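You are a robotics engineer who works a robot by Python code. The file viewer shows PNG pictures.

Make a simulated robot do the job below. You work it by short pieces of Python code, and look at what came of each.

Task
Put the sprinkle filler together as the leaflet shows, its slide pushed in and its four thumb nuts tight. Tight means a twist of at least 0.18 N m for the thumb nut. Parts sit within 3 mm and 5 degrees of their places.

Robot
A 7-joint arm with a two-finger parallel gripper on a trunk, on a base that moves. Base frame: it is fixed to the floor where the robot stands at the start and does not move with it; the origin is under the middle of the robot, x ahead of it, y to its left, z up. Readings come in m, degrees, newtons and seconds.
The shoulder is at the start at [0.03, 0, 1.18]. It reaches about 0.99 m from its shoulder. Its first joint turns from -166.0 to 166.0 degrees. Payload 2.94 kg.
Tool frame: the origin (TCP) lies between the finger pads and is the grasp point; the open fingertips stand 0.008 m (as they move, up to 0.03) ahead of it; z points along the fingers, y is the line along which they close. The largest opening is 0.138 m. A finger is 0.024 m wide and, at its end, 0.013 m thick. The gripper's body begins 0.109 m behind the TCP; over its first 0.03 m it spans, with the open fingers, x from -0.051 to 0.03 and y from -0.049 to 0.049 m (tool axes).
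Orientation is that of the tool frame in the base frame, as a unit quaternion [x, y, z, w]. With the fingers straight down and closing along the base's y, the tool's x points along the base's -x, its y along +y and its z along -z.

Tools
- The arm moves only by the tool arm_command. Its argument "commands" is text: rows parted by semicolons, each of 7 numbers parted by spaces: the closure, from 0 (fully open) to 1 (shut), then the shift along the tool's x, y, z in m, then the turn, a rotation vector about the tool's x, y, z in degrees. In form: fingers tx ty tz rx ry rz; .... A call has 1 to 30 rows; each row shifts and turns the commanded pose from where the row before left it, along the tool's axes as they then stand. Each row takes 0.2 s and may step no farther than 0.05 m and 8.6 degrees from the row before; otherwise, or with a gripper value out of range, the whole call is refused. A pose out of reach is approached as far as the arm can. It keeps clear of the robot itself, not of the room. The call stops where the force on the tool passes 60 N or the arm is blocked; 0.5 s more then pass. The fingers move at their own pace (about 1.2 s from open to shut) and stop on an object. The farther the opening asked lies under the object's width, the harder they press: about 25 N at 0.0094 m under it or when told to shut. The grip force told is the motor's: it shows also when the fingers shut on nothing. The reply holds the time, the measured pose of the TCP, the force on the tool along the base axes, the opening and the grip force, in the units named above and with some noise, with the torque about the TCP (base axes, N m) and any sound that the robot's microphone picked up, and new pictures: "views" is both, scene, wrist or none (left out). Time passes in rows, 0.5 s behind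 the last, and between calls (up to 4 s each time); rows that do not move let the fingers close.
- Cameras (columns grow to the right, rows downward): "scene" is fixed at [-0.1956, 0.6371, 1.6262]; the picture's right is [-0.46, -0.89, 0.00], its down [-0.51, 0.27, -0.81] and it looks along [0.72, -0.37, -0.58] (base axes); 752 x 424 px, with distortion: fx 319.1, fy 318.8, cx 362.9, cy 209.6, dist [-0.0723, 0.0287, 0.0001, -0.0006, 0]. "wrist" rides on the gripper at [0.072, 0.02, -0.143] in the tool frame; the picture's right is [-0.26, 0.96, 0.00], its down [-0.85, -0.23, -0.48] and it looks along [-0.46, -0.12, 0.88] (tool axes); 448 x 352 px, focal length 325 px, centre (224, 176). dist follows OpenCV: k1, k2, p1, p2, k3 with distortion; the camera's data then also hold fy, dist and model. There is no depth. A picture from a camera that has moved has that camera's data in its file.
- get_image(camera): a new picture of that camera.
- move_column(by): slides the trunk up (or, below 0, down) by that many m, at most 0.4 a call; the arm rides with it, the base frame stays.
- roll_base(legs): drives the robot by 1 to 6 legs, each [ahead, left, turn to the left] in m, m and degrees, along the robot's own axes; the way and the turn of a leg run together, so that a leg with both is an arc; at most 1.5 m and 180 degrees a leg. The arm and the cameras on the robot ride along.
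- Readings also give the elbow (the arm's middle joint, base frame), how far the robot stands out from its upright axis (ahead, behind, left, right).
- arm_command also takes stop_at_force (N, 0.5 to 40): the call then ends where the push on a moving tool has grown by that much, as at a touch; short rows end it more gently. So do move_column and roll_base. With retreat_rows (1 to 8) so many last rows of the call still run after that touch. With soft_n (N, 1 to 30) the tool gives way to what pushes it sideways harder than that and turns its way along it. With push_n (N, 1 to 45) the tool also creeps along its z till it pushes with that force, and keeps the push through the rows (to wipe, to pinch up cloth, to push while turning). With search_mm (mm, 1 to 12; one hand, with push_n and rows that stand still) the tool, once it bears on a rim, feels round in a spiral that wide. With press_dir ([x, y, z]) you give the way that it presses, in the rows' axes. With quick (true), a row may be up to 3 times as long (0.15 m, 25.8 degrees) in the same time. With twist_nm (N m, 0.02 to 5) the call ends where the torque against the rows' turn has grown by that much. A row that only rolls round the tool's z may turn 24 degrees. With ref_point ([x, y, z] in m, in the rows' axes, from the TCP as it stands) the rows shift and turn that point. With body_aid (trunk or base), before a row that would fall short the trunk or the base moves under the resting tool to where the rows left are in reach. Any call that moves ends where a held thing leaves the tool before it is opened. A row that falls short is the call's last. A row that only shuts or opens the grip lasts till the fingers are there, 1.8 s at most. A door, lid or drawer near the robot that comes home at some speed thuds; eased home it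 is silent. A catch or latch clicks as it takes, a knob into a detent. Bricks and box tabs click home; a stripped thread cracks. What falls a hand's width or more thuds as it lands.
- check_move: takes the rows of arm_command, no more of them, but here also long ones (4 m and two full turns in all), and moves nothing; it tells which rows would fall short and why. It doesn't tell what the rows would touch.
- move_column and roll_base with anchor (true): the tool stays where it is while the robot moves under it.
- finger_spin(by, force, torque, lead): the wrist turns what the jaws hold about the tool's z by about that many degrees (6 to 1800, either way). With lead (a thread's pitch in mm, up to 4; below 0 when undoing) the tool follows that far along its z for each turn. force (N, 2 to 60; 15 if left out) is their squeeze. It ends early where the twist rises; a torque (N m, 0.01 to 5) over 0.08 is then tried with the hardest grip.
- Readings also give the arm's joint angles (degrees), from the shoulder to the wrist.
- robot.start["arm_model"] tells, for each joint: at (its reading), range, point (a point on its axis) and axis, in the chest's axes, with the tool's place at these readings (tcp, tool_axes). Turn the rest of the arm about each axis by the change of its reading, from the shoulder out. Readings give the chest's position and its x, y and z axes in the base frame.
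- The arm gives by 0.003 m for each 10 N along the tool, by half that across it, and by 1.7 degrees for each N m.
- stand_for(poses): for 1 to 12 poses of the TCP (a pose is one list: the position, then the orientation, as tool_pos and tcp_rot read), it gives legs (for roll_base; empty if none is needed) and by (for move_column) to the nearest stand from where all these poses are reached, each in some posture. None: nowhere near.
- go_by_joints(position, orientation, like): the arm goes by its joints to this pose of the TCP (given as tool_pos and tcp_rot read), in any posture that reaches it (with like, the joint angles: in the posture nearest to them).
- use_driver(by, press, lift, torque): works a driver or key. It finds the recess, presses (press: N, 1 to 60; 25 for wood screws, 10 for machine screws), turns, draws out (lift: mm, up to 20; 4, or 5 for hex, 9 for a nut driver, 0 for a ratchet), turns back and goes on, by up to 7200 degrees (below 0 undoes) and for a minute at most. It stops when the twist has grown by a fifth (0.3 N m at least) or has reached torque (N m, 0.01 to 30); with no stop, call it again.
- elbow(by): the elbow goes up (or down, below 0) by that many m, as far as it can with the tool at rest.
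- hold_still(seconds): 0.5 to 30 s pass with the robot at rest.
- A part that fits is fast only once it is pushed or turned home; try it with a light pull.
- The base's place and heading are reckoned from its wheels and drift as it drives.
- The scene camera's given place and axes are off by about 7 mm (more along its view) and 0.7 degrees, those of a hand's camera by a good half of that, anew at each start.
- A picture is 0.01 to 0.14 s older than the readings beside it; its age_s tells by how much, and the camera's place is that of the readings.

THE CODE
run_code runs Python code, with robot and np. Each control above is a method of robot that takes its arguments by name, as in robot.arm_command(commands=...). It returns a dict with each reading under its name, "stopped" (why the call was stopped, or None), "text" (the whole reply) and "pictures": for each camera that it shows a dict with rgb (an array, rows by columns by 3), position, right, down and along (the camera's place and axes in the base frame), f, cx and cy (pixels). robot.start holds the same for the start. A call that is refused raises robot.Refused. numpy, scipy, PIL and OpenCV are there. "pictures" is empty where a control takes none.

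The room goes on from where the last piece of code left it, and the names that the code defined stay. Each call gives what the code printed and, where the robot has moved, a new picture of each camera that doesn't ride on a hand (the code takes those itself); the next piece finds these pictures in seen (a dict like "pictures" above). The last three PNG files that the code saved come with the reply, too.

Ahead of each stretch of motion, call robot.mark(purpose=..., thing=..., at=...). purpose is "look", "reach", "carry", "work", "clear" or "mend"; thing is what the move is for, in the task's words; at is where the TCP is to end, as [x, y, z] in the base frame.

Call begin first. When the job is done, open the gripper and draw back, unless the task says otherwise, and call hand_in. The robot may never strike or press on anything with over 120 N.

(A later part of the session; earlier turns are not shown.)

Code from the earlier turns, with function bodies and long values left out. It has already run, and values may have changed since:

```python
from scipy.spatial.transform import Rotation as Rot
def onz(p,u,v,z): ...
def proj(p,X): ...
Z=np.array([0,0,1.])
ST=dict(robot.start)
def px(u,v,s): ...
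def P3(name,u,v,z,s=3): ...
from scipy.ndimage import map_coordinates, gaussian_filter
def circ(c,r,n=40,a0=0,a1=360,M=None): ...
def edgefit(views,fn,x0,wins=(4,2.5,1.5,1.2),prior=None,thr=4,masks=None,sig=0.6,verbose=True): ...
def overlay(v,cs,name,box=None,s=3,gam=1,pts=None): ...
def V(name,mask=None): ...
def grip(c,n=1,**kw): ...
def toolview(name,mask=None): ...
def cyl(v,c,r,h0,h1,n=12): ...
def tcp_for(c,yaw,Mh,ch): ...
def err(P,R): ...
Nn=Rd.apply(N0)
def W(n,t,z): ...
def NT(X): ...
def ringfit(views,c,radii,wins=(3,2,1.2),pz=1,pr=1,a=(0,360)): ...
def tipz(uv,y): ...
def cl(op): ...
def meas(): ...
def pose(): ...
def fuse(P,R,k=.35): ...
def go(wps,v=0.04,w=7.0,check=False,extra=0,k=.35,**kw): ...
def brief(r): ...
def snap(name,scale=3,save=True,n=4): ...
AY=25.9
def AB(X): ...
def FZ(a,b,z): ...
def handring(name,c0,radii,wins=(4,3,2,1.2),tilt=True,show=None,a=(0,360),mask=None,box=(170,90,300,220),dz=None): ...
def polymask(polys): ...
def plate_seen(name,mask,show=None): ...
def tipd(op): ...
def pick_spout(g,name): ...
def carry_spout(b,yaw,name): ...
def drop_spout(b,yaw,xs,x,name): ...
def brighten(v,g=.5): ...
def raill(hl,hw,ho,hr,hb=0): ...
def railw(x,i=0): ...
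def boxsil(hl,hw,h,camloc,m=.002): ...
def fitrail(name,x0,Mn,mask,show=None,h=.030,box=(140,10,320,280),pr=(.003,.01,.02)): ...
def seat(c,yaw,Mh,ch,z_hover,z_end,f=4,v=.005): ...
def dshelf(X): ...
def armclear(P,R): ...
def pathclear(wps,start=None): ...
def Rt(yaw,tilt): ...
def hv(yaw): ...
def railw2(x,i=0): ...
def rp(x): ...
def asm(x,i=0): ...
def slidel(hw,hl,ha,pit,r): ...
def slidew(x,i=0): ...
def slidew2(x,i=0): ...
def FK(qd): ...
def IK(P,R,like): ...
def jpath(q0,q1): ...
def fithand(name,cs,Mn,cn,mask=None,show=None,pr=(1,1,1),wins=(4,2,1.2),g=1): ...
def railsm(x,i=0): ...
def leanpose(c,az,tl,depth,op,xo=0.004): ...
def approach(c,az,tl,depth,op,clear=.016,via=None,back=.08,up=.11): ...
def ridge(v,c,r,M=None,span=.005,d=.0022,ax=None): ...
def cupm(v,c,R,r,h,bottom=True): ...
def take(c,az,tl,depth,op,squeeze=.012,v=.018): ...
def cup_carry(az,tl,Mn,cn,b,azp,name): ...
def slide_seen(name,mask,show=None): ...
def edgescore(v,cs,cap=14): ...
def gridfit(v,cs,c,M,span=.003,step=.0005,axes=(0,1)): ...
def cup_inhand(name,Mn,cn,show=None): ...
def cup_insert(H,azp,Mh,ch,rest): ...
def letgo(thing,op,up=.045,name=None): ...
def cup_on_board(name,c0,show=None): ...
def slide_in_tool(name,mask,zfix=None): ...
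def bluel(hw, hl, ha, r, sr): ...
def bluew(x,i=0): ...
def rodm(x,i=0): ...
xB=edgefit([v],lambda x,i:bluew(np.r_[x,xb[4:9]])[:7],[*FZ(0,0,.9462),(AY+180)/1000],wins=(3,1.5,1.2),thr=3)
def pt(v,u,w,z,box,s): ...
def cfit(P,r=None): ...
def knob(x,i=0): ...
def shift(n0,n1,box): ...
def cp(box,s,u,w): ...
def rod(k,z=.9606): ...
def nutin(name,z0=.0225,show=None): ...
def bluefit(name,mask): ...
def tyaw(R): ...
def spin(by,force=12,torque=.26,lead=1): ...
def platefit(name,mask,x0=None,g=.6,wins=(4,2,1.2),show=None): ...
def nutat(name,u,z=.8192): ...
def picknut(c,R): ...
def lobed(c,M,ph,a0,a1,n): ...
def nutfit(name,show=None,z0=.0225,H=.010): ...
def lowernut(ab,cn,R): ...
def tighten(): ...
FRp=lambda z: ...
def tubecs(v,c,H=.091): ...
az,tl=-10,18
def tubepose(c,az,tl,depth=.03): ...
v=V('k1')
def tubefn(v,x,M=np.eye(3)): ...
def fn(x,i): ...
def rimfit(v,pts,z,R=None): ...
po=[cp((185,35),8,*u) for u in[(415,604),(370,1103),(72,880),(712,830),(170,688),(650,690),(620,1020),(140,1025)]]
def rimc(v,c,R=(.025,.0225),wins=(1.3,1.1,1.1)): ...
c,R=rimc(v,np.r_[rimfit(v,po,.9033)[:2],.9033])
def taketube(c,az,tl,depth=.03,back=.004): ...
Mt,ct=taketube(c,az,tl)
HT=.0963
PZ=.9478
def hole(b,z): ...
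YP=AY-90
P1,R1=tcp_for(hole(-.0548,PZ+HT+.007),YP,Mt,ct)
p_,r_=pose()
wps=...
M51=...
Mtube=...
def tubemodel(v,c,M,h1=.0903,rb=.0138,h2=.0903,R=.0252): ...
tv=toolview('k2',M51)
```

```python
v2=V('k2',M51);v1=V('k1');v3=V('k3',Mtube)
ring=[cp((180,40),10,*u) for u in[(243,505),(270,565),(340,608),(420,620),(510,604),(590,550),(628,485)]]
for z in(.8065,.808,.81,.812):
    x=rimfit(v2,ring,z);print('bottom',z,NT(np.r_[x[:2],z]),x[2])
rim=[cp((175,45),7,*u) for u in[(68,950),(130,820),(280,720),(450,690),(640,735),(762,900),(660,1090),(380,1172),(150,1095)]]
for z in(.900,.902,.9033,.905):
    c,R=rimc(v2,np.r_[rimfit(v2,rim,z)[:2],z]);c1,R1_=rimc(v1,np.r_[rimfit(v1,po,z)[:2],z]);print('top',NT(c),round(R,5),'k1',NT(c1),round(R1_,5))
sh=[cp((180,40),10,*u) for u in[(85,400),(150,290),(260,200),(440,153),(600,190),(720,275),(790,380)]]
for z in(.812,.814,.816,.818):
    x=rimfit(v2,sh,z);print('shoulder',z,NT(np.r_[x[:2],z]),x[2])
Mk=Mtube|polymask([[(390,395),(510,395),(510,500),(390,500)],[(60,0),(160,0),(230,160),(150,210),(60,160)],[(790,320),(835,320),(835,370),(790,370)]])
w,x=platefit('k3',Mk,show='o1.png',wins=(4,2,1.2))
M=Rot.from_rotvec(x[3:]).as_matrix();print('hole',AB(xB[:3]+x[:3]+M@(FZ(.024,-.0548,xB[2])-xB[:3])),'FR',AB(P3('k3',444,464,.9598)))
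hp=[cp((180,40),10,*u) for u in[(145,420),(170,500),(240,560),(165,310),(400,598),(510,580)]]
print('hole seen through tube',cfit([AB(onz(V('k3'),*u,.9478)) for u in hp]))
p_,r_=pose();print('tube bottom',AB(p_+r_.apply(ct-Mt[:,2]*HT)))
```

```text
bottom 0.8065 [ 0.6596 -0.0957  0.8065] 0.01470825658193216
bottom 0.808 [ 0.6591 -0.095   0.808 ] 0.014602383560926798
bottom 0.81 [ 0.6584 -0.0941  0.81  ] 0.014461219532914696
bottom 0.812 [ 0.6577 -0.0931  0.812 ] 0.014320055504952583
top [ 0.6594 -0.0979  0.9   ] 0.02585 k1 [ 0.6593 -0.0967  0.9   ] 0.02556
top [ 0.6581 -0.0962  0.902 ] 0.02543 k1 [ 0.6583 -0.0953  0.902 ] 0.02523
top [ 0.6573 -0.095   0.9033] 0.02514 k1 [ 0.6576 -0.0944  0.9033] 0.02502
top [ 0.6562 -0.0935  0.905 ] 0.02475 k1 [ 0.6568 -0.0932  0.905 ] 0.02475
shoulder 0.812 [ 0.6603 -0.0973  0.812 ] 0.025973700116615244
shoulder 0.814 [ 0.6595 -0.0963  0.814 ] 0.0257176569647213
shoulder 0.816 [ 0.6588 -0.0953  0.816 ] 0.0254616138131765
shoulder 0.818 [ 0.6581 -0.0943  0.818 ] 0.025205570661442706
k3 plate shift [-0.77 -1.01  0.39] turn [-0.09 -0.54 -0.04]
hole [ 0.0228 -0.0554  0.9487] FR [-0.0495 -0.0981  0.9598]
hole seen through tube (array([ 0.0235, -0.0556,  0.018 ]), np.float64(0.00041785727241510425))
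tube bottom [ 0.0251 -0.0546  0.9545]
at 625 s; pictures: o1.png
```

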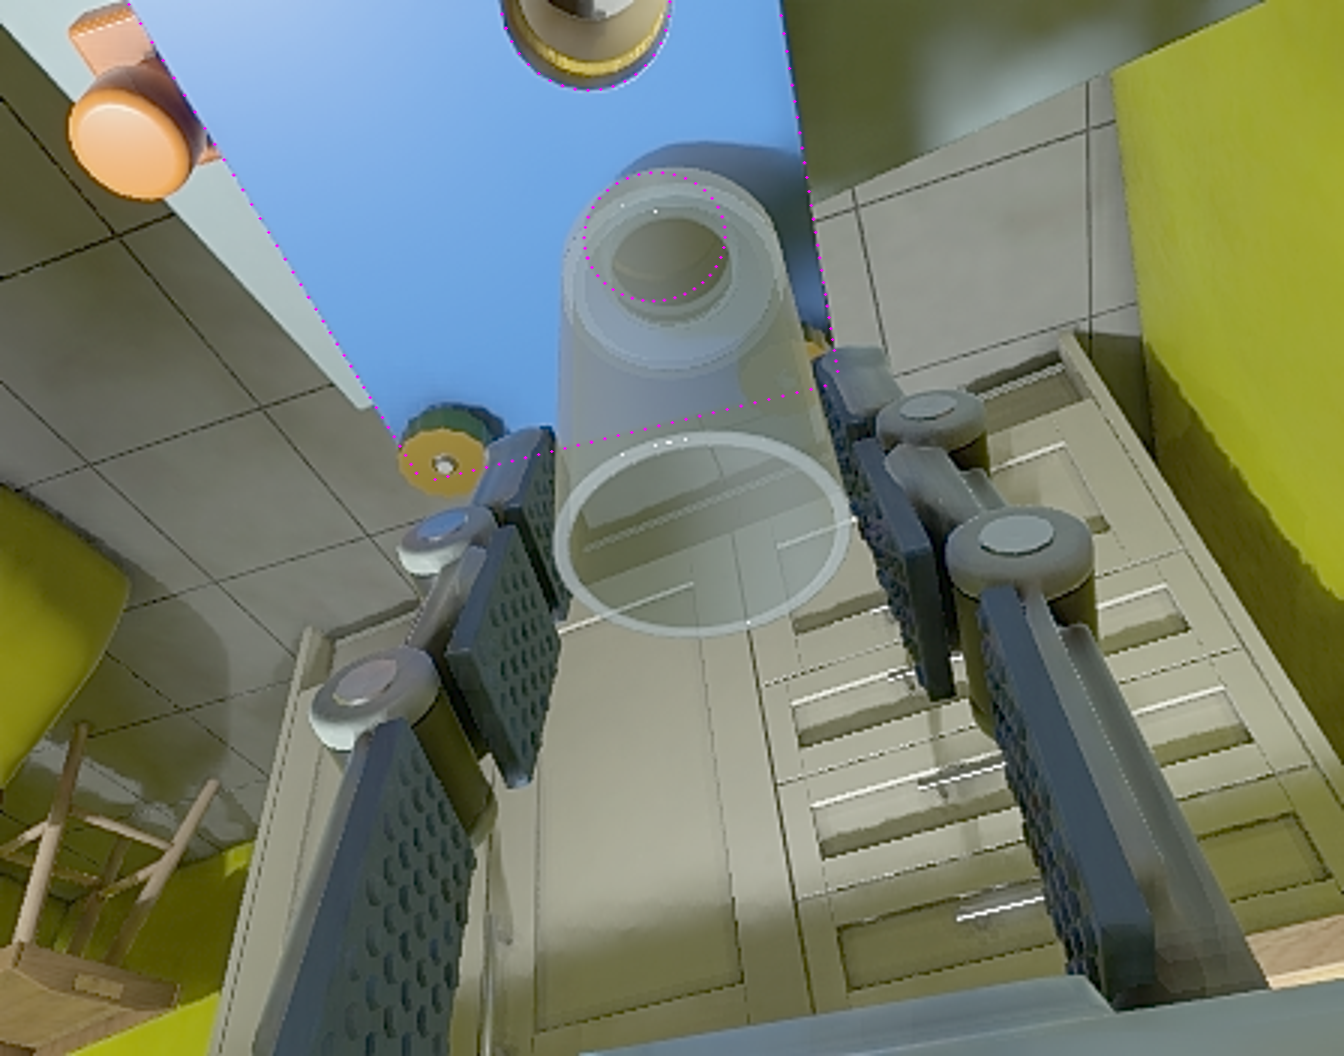

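```python
def toolring(name,pts,h,Mn,cn):
    """centre (tool frame) of a ring h below the tube's top"""
    tv=toolview(name);w=dict(tv,position=Mn.T@(tv['position']-cn),right=Mn.T@tv['right'],down=Mn.T@tv['down'],along=Mn.T@tv['along'])
    x=rimfit(w,pts,-h);return cn+Mn@np.r_[x[:2],-h],x[2]
cb,rb=toolring('k3',ring,.9033-.8092,Mt,ct);print(cb,rb)
p_,r_=pose();B=p_+r_.apply(cb);print('bottom now',AB(B))
tg=FZ(.0231,-.0555,0);dxy=(tg-B)*[1,1,0];print(dxy*1000)
go([(p_+dxy-Z*.003,r_,None)],v=.004,k=0)
r=go([(p_+dxy-Z*.020,r_,None)],v=.003,stop_at_force=3,k=0)
p_,r_=pose();print('bottom',AB(p_+r_.apply(cb)))
snap('k4',n=12)
```

```text
[0.0237 0.0007 0.0902] 0.014517685115274974
bottom now [ 0.0259 -0.0554  0.9567]
[-2.4412 -1.3362 -0.    ]
   innov mm [-0.4 -0.4  0.1] deg [0.05 0.26 0.21]
pos [ 0.7352 -0.0458  1.0469] NT [ 0.5696 -0.4793  1.0469] F [-0.1, 0.4, -0.7] M [0.01, 0.01, -0.01] open 0.051 gf 15.7 J [-24  39 -22  82  -4  55  71] t 626.3
   innov mm [-0.7  0.5 -0. ] deg [0.14 0.17 0.09]
pos [ 0.7352 -0.0458  1.0353] NT [ 0.5696 -0.4793  1.0353] F [0.8, 0.2, 0.6] M [0.0, -0.01, -0.02] open 0.051 gf 16.3 J [-24  40 -22  83  -3  53  71] t 628.1
  > stopped in row 7: the force on the tool changed by as much as was asked; the commanded pose now lies on the row's line, as far along as the tool got
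bottom [ 0.0231 -0.0555  0.9422]
at 628 s; pictures: scene, k4.png
```

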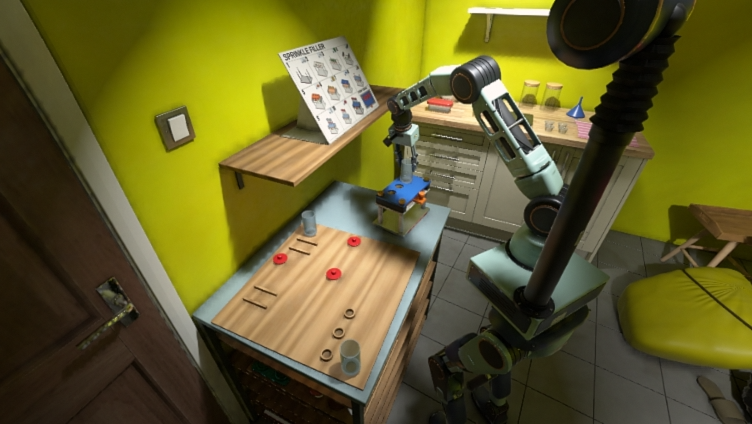

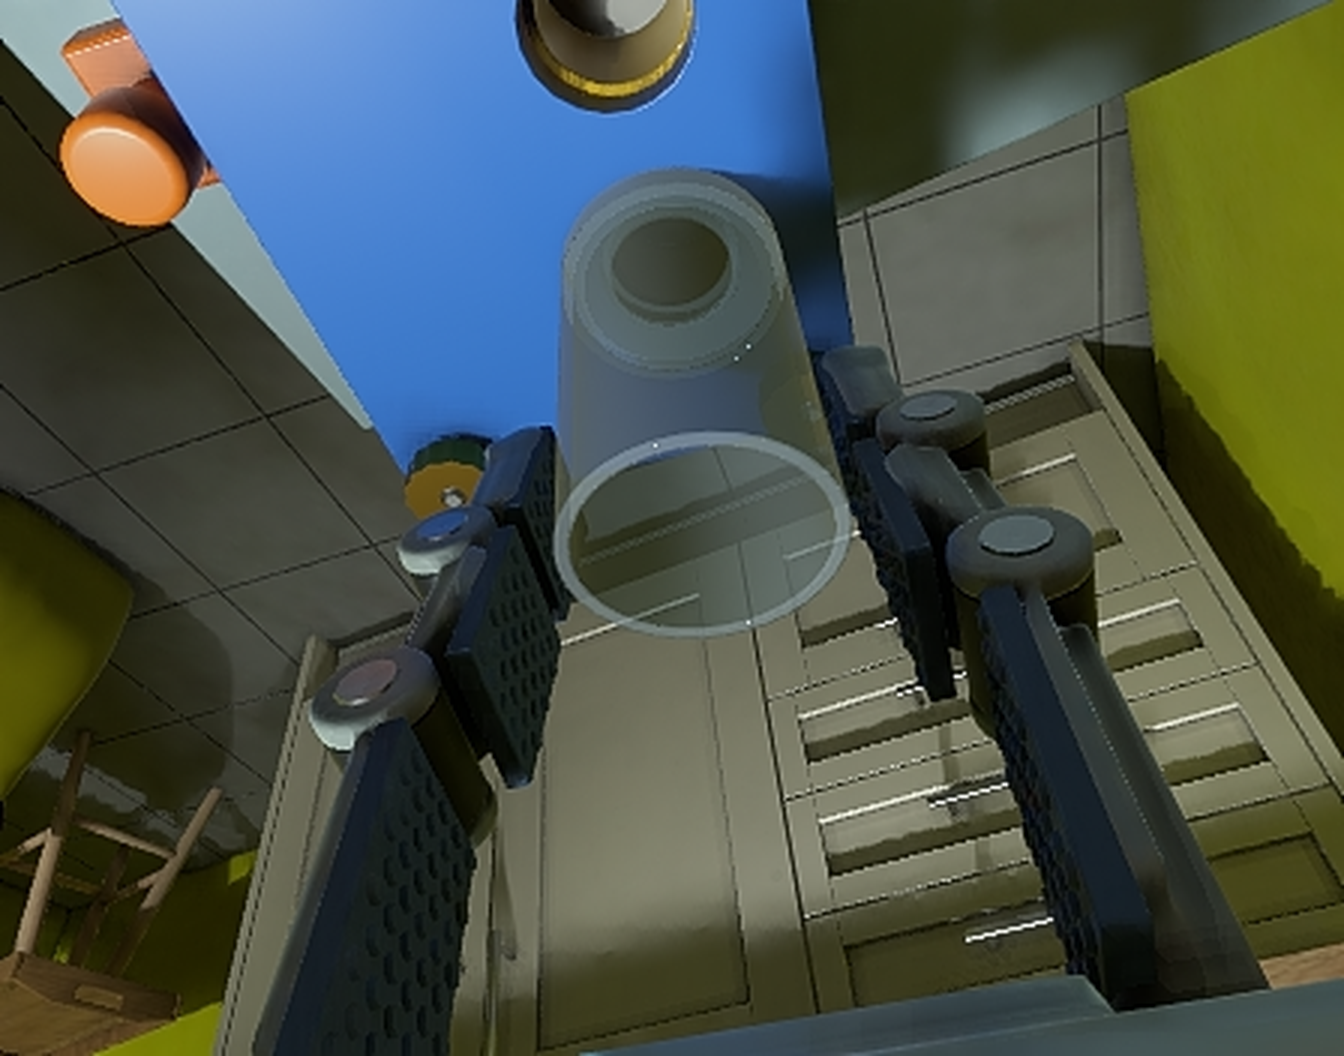

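```python
p_,r_=pose()
robot.mark(purpose='work',thing='clear tube',at=(p_-Z*.001).tolist())
r=go([(p_-Z*.005,r_,None)],v=.002,stop_at_force=9,k=0)
snap('k5',n=12)
print(shift('k4','k5',(500,0,700,125)),shift('k4','k5',(50,20,220,230)),shift('k4','k5',(600,410,830,640)))
```

```text
innov mm [-0.8  0.7  0. ] deg [0.12 0.2  0.17]
pos [ 0.7352 -0.0458  1.0354] NT [ 0.5696 -0.4793  1.0354] F [1.4, 0.4, 0.8] M [-0.03, 0.04, -0.01] open 0.051 gf 16.6 J [-24  40 -22  83  -3  53  71] t 629.7
  > stopped in row 4: the force on the tool changed by as much as was asked; the commanded pose now lies on the row's line, as far along as the tool got
[0.1222 0.2821] [0.1325 0.2055] [-0.0114 -0.0241]
at 630 s; pictures: scene, k5.png
```

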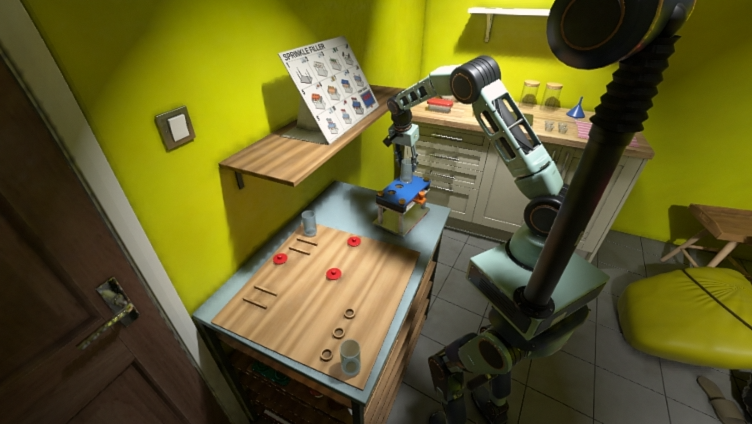

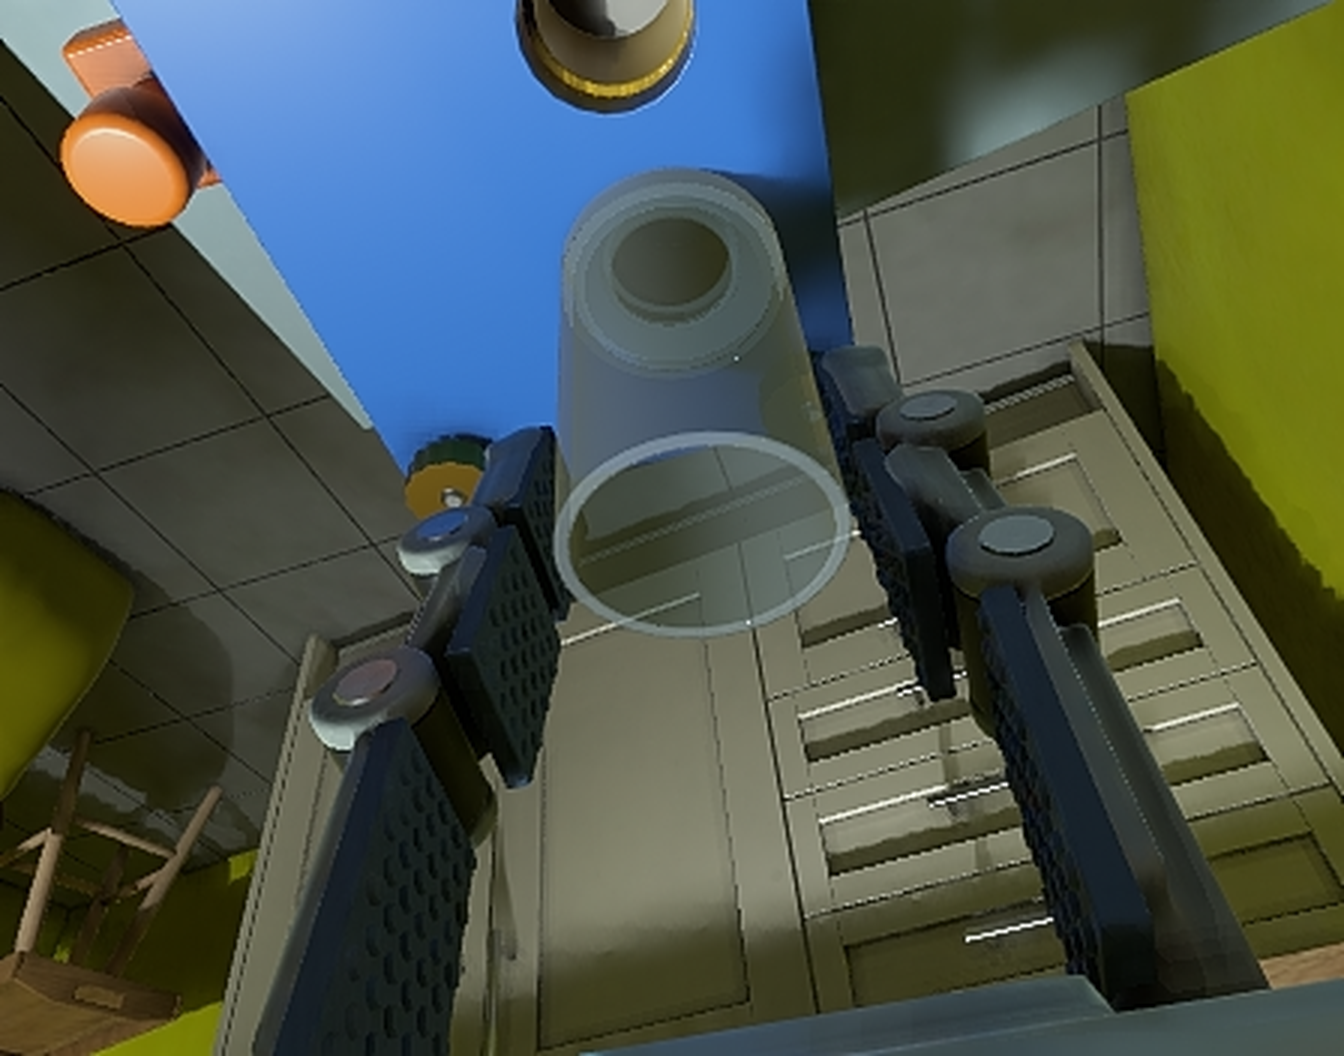

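```python
p_,r_=pose()
robot.mark(purpose='clear',thing='clear tube',at=(p_+Z*.05).tolist())
grip(cl(.072));go([(p_+Z*.052+hv(AY+90)*.012,r_,None)],v=.03)
snap('k6',n=12)
t1=W(.452,.252,.9025);az=-30
Pg,Rg=tubepose(t1,az,18)
robot.mark(purpose='reach',thing='clear tube',at=Pg.tolist())
wps=[(W(.53,-.25,1.08),Rt(-57,18),None),(W(.46,.15,1.0),Rt(-36,18),None),(Pg+Z*.048-hv(az)*.01,Rg,None)]
pathclear(wps+[(Pg,Rg,None)])
go(wps,v=.042,w=8)
snap('l1',n=12)
```

```text
pos [ 0.7352 -0.0458  1.0354] NT [ 0.5696 -0.4793  1.0354] F [0.1, -0.2, -0.1] M [0.01, -0.02, 0.01] open 0.0726 gf 0.0 J [-24  40 -22  83  -3  53  71] t 630.2
  > mean force: [0.21, -0.11, 0.59]
   innov mm [-0.5 -0.2 -1.3] deg [0.13 0.23 0.26]
pos [ 0.7298 -0.0351  1.0869] NT [ 0.5716 -0.4675  1.0869] F [-0.1, 0.1, 0.2] M [-0.02, 0.04, 0.01] open 0.0726 gf 0.0 J [-25  36 -23  80  -4  60  71] t 631.1
forearm, hand axis, camera, reach
 [[0.183  0.1195 0.0839 0.5864]
 [0.2138 0.1655 0.1401 0.4988]
 [0.3167 0.285  0.3411 0.566 ]
 [0.3857 0.3743 0.4479 0.566 ]]
   innov mm [0.  1.2 0.4] deg [-0.09 -0.21 -0.26]
pos [0.1924 0.4792 0.9497] NT [0.4465 0.2657 0.9497] F [-0.3, 0.7, -0.5] M [0.03, -0.02, -0.02] open 0.0726 gf 0.1 J [-93  45   0  85 -18  60 132] t 635.5
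at 636 s; pictures: scene, k6.png, l1.png
```

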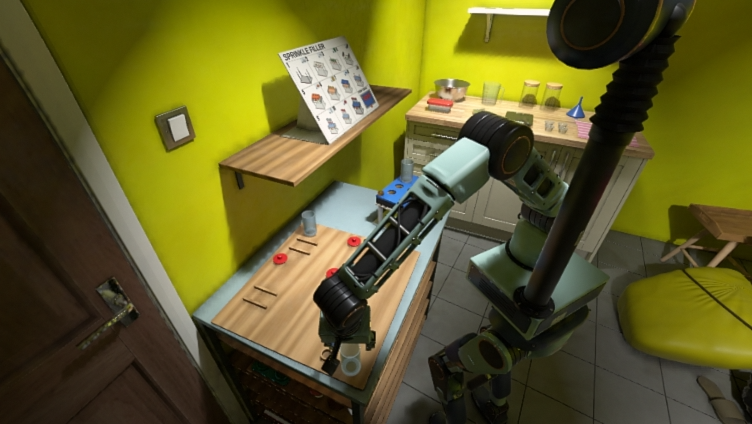

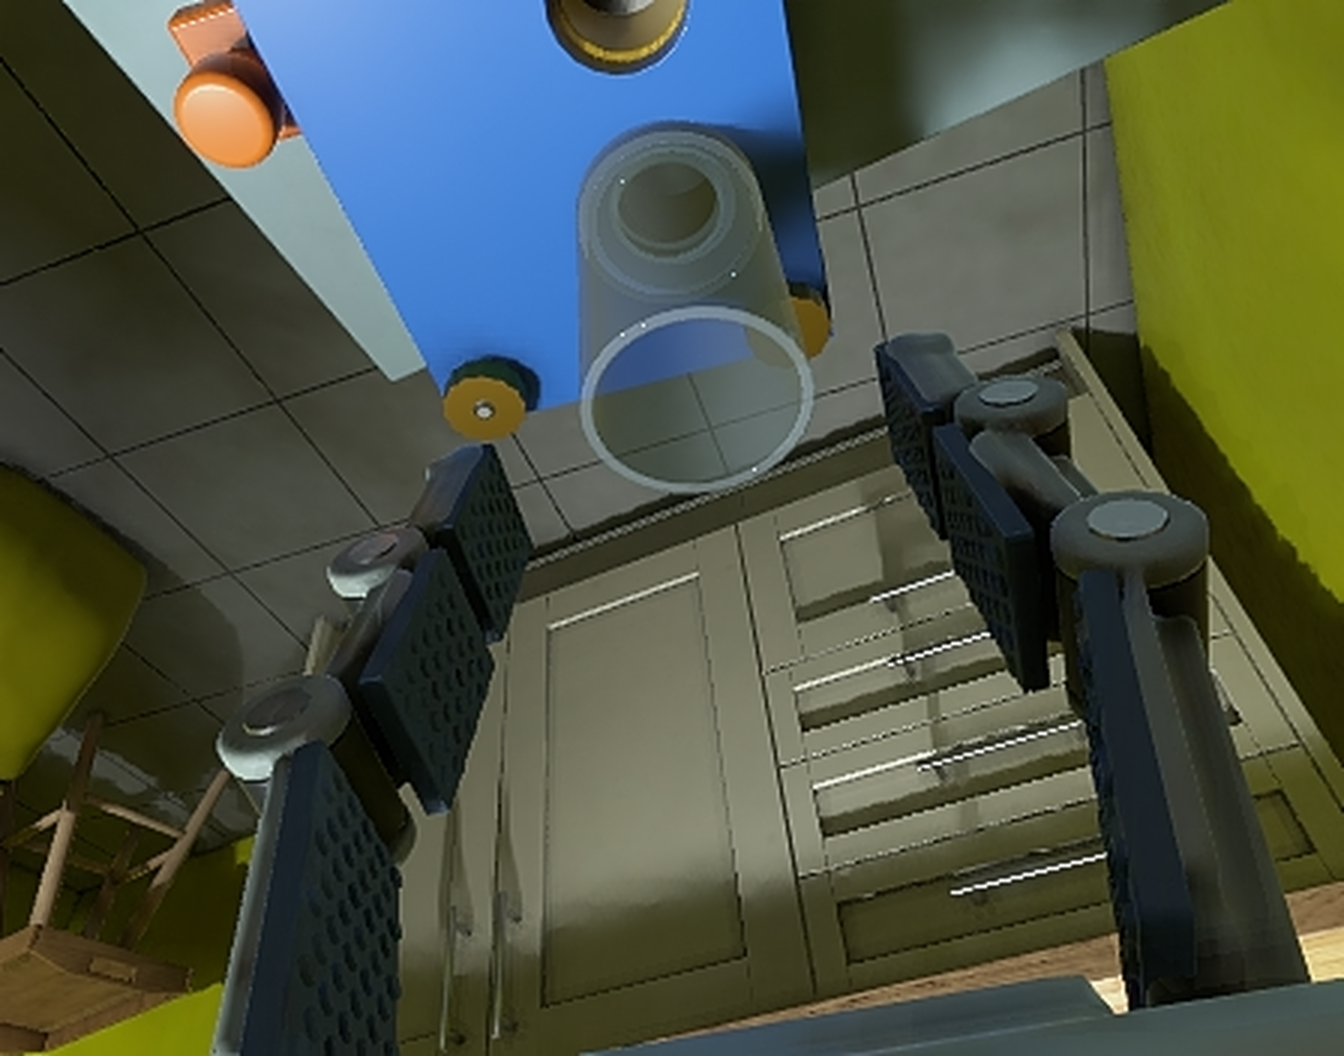

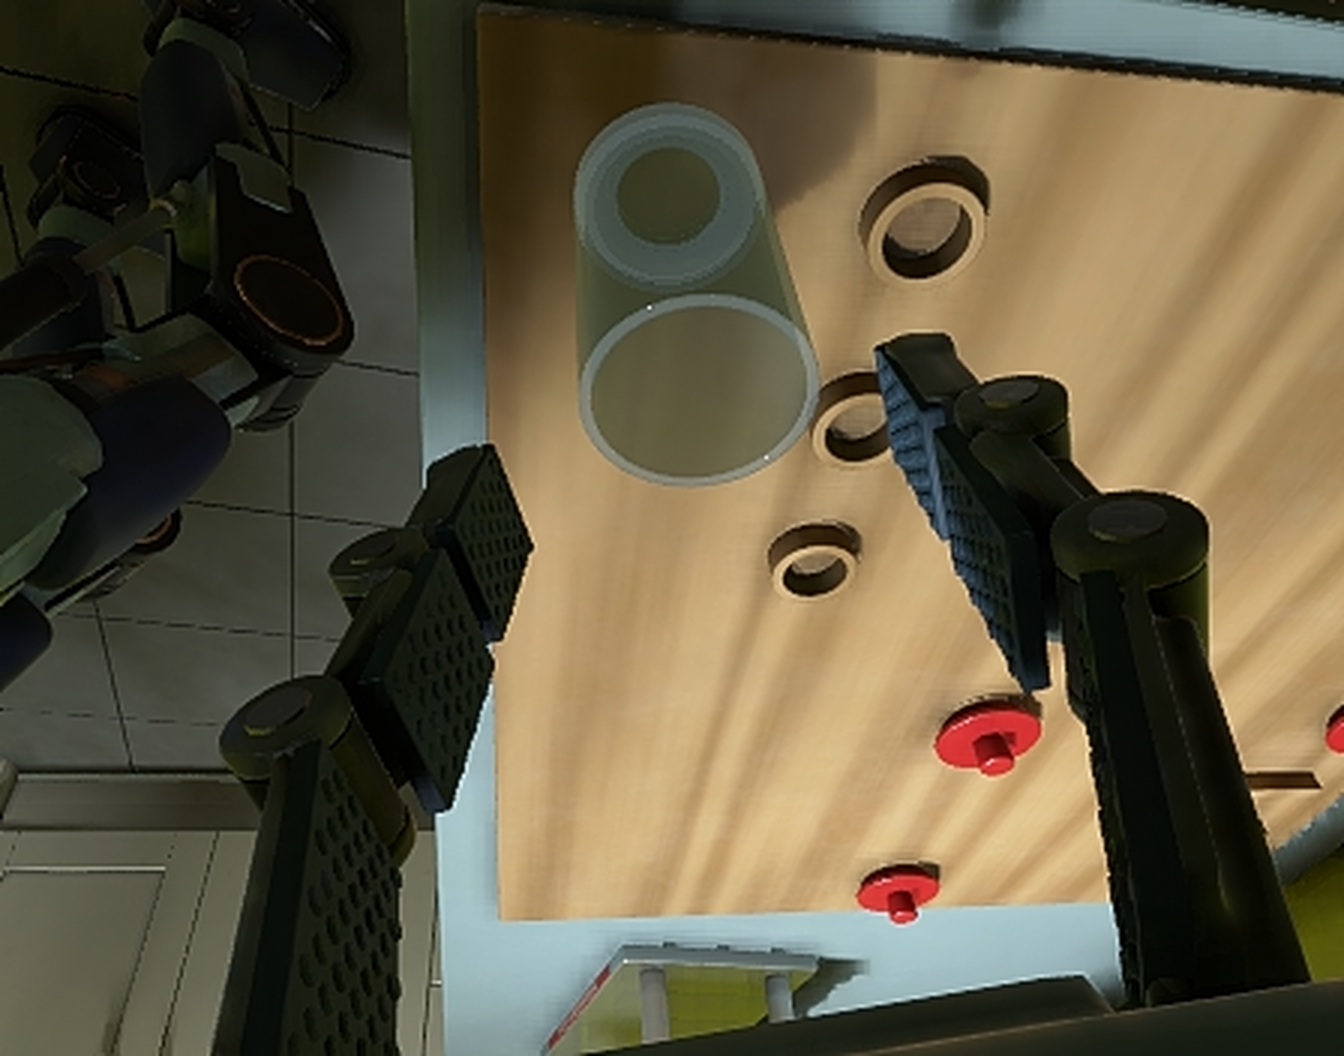

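```python
def rimat(name,pts,z,show=None,mask=None):
    v=V(name,mask);c,R=rimc(v,np.r_[rimfit(v,[px(*u,3) for u in pts],z)[:2],z])
    if show:overlay(v,[circ(c,R,56),circ(c,R*.9,56)],show)
    return c,R
for z in(.9015,.9033):c,R=rimat('l1',[(579,395),(620,320),(710,293),(790,320),(819,385),(780,460),(690,488),(610,458)],z);print(NT(c),R)
for z in(1.034,1.036,1.038):c6,R6=rimat('k6',[(581,405),(620,335),(710,305),(785,330),(815,390),(775,467),(690,493),(610,463)],z);print(AB(c6),R6)
w6b,x=platefit('k6',polymask([[(570,110),(770,110),(840,300),(830,500),(570,500)],[(435,350),(545,350),(545,445),(435,445)],[(160,0),(250,0),(310,140),(240,175),(160,130)]]))
```

```text
[0.4533 0.2538 0.9015] 0.02540833480843141
[0.4528 0.2552 0.9033] 0.02512350427832251
[ 0.0223 -0.0576  1.034 ] 0.02556908182310686
[ 0.0225 -0.056   1.036 ] 0.0252598391071495
[ 0.0227 -0.0543  1.038 ] 0.024950628113765583
k6 plate shift [ 0.65 -1.19  0.47] turn [-0.13 -0.25 -0.01]
at 636 s; pictures: none, as the robot has not moved
```

```python
c,R=rimat('l1',[(579,395),(620,320),(710,293),(790,320),(819,385),(780,460),(690,488),(610,458)],.9026)
Mt,ct=taketube(c,az,18)
assert .049<ST['opening']<.053
snap('l2',n=12,save=False)
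print('vs first tube: rim',shift('k2','l2',(545,425,860,640)),'bottom',shift('k2','l2',(600,200,745,335)))
cb0=cb.copy()
P1,R1=tcp_for(FZ(.0235,-.0003,.9565),YP,Mt,cb0)
robot.mark(purpose='carry',thing='clear tube',at=(P1-Z*.0145).tolist())
p_,r_=pose()
wps=[(p_+Z*.05,r_,None),(W(.48,.03,1.04),Rt(-42,18),None),(W(.56,-.27,1.092),Rt(-60,18),None),(P1+Z*.028+hv(AY+90)*.035,R1,None),(P1+Z*.008+hv(AY+90)*.006,R1,None),(P1+hv(AY+90)*.001,R1,None)]
pathclear(wps)
go(wps[:-2],v=.04,w=8,check=True)
```

```text
innov mm [ 1.3  0.1 -0.3] deg [-0.08 -0.16 -0.29]
pos [0.2003 0.4765 0.9016] NT [0.4512 0.2588 0.9016] F [-0.1, -0.3, 0.2] M [0.01, -0.01, -0.05] open 0.0627 gf 0.1 J [-93  50  -1  86 -18  55 133] t 636.6
pos [0.2003 0.4765 0.9016] NT [0.4512 0.2588 0.9016] F [0.2, -0.2, 0.4] M [-0.02, -0.01, -0.01] open 0.051 gf 15.3 J [-93  50  -1  86 -18  55 133] t 637.7
  > mean force: [-0.02, -0.01, 0.06]
vs first tube: rim [-0.7681 -3.8387] bottom [-13.0578  -1.2056]
forearm, hand axis, camera, reach
 [[0.3863 0.3659 0.4395 0.5637]
 [0.2591 0.2267 0.245  0.5637]
 [0.198  0.1339 0.1048 0.5132]
 [0.1666 0.1038 0.0676 0.5674]
 [0.1541 0.1038 0.0676 0.5676]
 [0.1488 0.1079 0.0729 0.5676]]
20 every row is in reach
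at 638 s; pictures: scene
```

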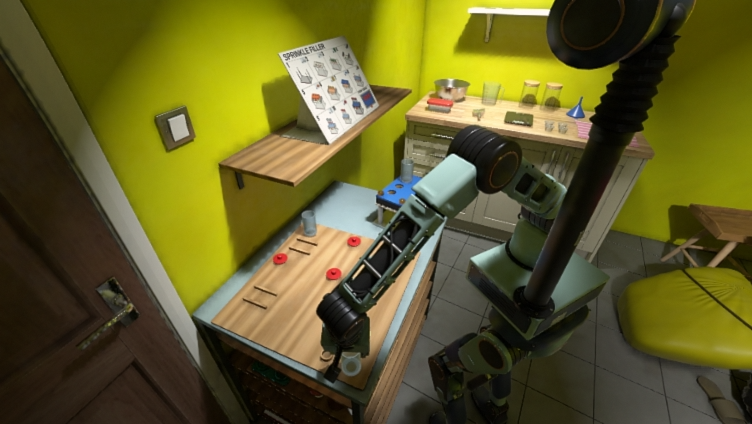

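```python
def tubemodel(v,c,M,D):
    h1,rb,h2,R,hb=D
    cam=M.T@(v['position']-c);loc=dict(position=cam);a0=np.degrees(np.arctan2(cam[1],cam[0]))
    cs=[circ([0,0,0],R,56),circ([0,0,0],R-.0025,56)]+cyl(loc,np.zeros(3),R,-.078,-.04)+[circ([0,0,-h1],R,24,a0-65,a0+65),circ([0,0,-hb],rb,16,a0+180-60,a0+180+60),circ([0,0,-h2],rb,16,a0-60,a0+60)]
    return [c+q@M.T for q in cs]
Mt18=Rt(0,18).as_matrix().T
tv=toolview('k2',M51);cA=np.array([-.0046,0,.0005])
def fn(x,i=0): return tubemodel(tv,x[:3],Rot.from_rotvec([x[3],0,0]).as_matrix()@Mt18,(x[4],x[5],x[6],.0253,x[7]))
xA=edgefit([tv],fn,[-.0055,-.0006,.0008,-.014,.0852,.0145,.086,.093],wins=(1.6,1.2,1.1),thr=3)
overlay(tv,fn(xA),'o1.png',box=(175,45,295,220),s=7);TD=(xA[4],xA[5],xA[6],.0253,xA[7])
def tubein(name,Mn,cn,show=None,mask=M51,box=(175,45,295,220),g=1):
    tv=brighten(toolview(name,mask),g)
    def fn(x,i=0): return tubemodel(tv,x[:3],Rot.from_rotvec(Mn@[x[3],x[4],0]).as_matrix()@Mn,TD)
    im=gaussian_filter(tv['rgb'].astype(float),(.7,.7,0));G=np.sqrt(np.sqrt((np.gradient(im,axis=0)**2+np.gradient(im,axis=1)**2).sum(2)))
    def sc(x):
        U=proj(tv,np.concatenate(fn(x)));return -map_coordinates(G,U.T[::-1],order=1,mode='nearest').mean()
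    from scipy.optimize import differential_evolution
    x=differential_evolution(sc,[(cn[0]-.004,cn[0]+.004),(cn[1]-.002,cn[1]+.002),(cn[2]-.004,cn[2]+.004),(-.03,.03),(-.03,.03)],seed=0,popsize=25,maxiter=60,tol=1e-4,polish=False).x
    x=edgefit([tv],fn,x,wins=(1.2,1.1),thr=3,verbose=False)
    M=Rot.from_rotvec(Mn@[x[3],x[4],0]).as_matrix()@Mn;b=x[:3]-M[:,2]*TD[4]
    print(name,'top',(x[:3]*1000).round(2),'tilt',np.degrees(x[3:]).round(2),'bottom',(b*1000).round(2))
    if show:overlay(tv,fn(x),show,box=box,s=7)
    return M,x[:3],b
MA,cA,bA=tubein('k3',Mt18,xA[:3]);print(cb0*1000)
MB,cB,bB=tubein('l2',Mt18,xA[:3],'o2.png')
```

```text
fit [-0.0053 -0.0008  0.0014 -0.0157  0.0859  0.0139  0.0863  0.093 ] n [169] med 0.14
k3 top [-5.47 -0.96  1.52] tilt [0.99 0.03] bottom [23.29  0.65 89.9 ]
[23.7367  0.7326 90.2147]
l2 top [-3.46 -0.38  0.99] tilt [-0.09  0.26] bottom [25.68 -0.53 89.27]
at 638 s; pictures: o1.png, o2.png
```

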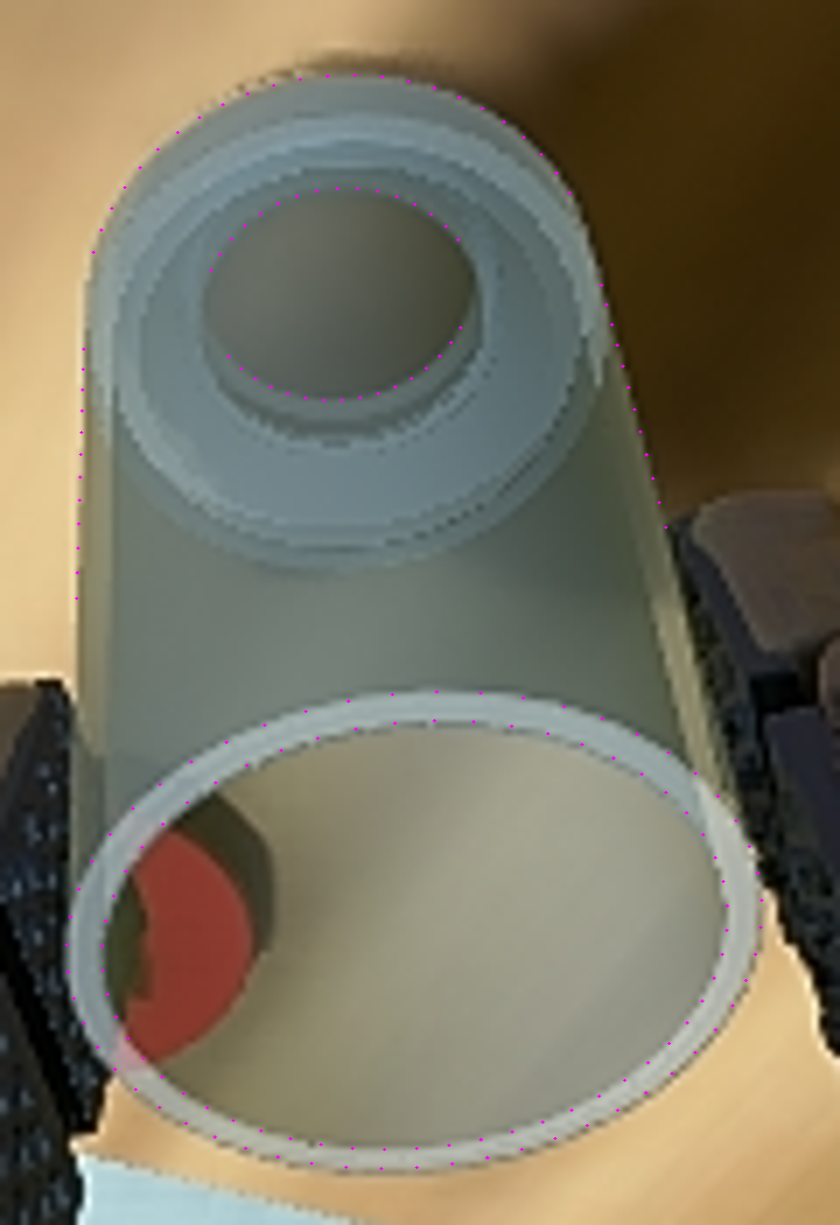

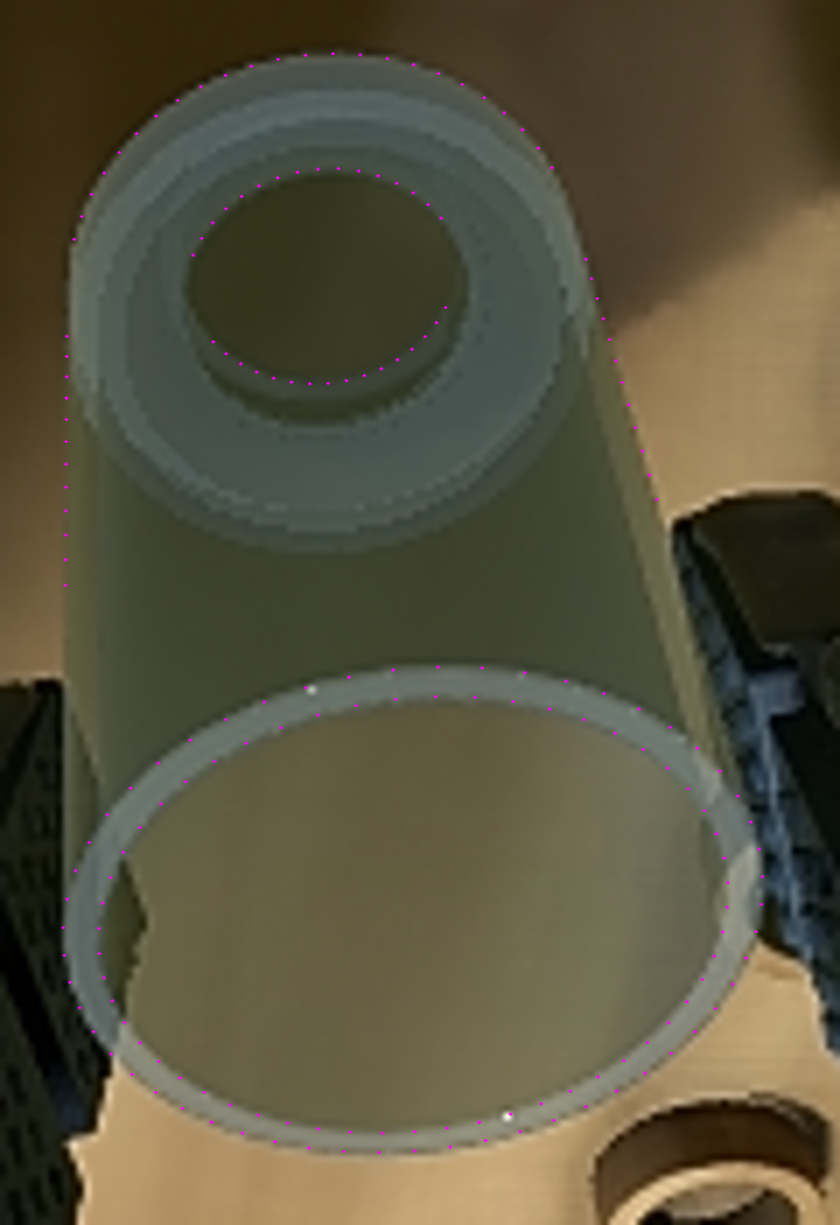

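```python
P1,R1=tcp_for(FZ(.024,-.0005,.9565),YP,MB,bB)
L=hv(AY+90)
wps=[(p_+Z*.05,r_,None),(W(.48,.03,1.04),Rt(-42,18),None),(W(.56,-.27,1.092),Rt(-60,18),None),(P1+Z*.028+L*.035,R1,None),(P1+Z*.002+L*.005,R1,None)]
go(wps,v=.038,w=8)
snap('l3',n=12)
MB,cB,bB=tubein('l3',Mt18,cB)
```

```text
innov mm [ 0.9 -0.6 -1.4] deg [0.12 0.12 0.29]
pos [0.712  0.0071 1.0508] NT [ 0.5825 -0.423   1.0508] F [-0.1, 0.3, -0.9] M [0.02, -0.07, 0.01] open 0.051 gf 15.7 J [-29  36 -21  85  -6  55  78] t 642.6
l3 top [-3.56 -0.43  1.26] tilt [-0.07  0.29] bottom [25.61 -0.54 89.52]
at 643 s; pictures: scene, l3.png
```

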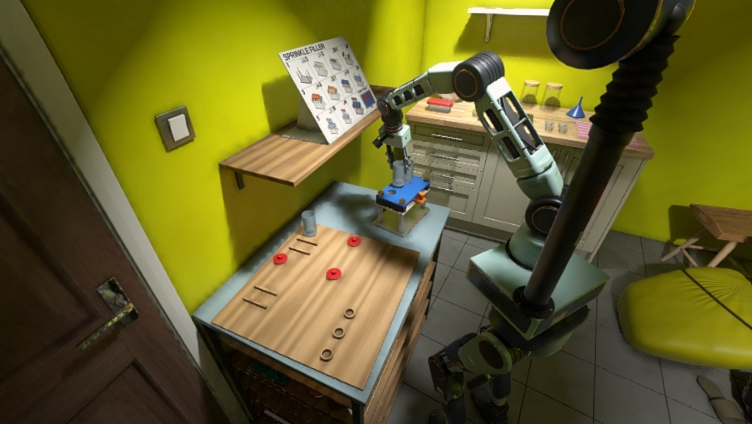

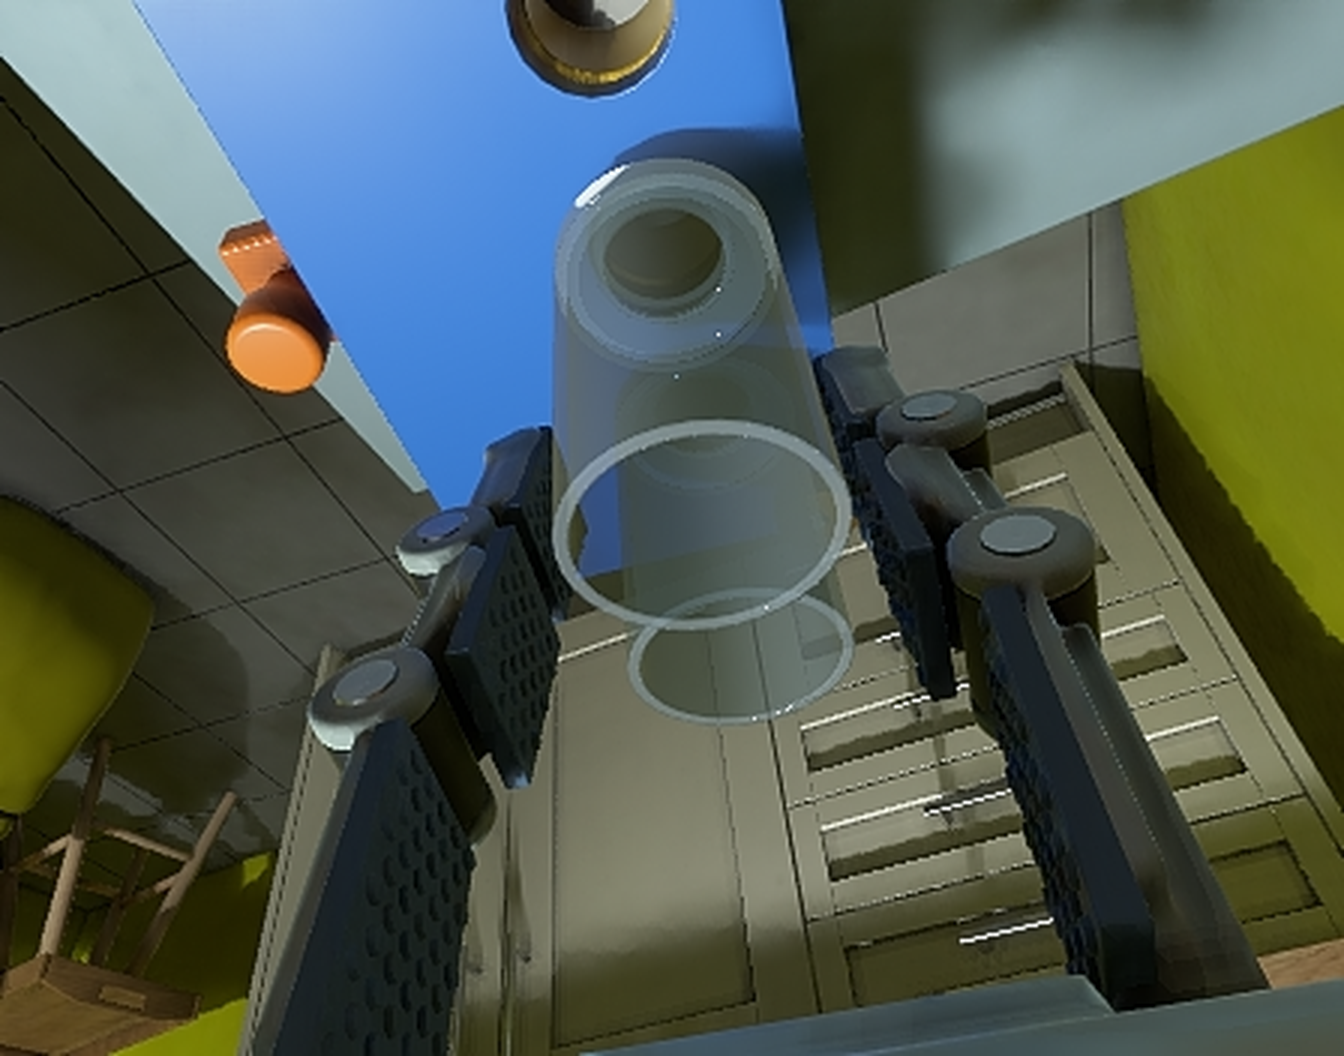

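```python
Ml=M51|polymask([[(545,245),(595,168),(680,148),(760,175),(795,260),(862,520),(862,690),(740,730),(620,690),(545,540)],[(210,215),(270,210),(340,340),(300,400),(215,370)]])
def holeat(name,mask,b,show=None,wins=(5,3,1.5,1.2)):
    w,x=platefit(name,mask,show=show,wins=wins);M=Rot.from_rotvec(x[3:]).as_matrix();H=xB[:3]+x[:3]+M@(FZ(.024,b,xB[2])-xB[:3]);print('hole',AB(H));return H,w
H,w=holeat('l3',Ml,0,'o1.png')
p_,r_=pose();B=p_+r_.apply(bB);print('bottom',AB(B),'top',AB(p_+r_.apply(cB)))
for z in(1.034,1.036):print(AB(rimat('l3',[(628,670),(650,625),(740,588),(830,607),(854,650),(820,700),(735,725),(660,708)],z)[0]),rimat('l3',[(628,670),(650,625),(740,588),(830,607),(854,650),(820,700),(735,725),(660,708)],z)[1])
print('left hole',cfit([AB(P3('l3',*u,H[2])) for u in[(506,5),(520,58),(555,88),(600,97),(645,82),(675,30)]]))
```

```text
l3 plate shift [-1.21 -0.33  0.85] turn [ 0.08 -0.64 -0.08]
hole [0.0228 0.0002 0.9489]
bottom [0.0242 0.0041 0.9578] top [0.0242 0.004  1.0508]
[ 0.0208 -0.0572  1.034 ] 0.025612513953185832
[ 0.0211 -0.0544  1.036 ] 0.025215967543188875
left hole (array([0.0233, 0.0549, 0.0175]), np.float64(0.00022097323108439667))
at 643 s; pictures: o1.png
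```

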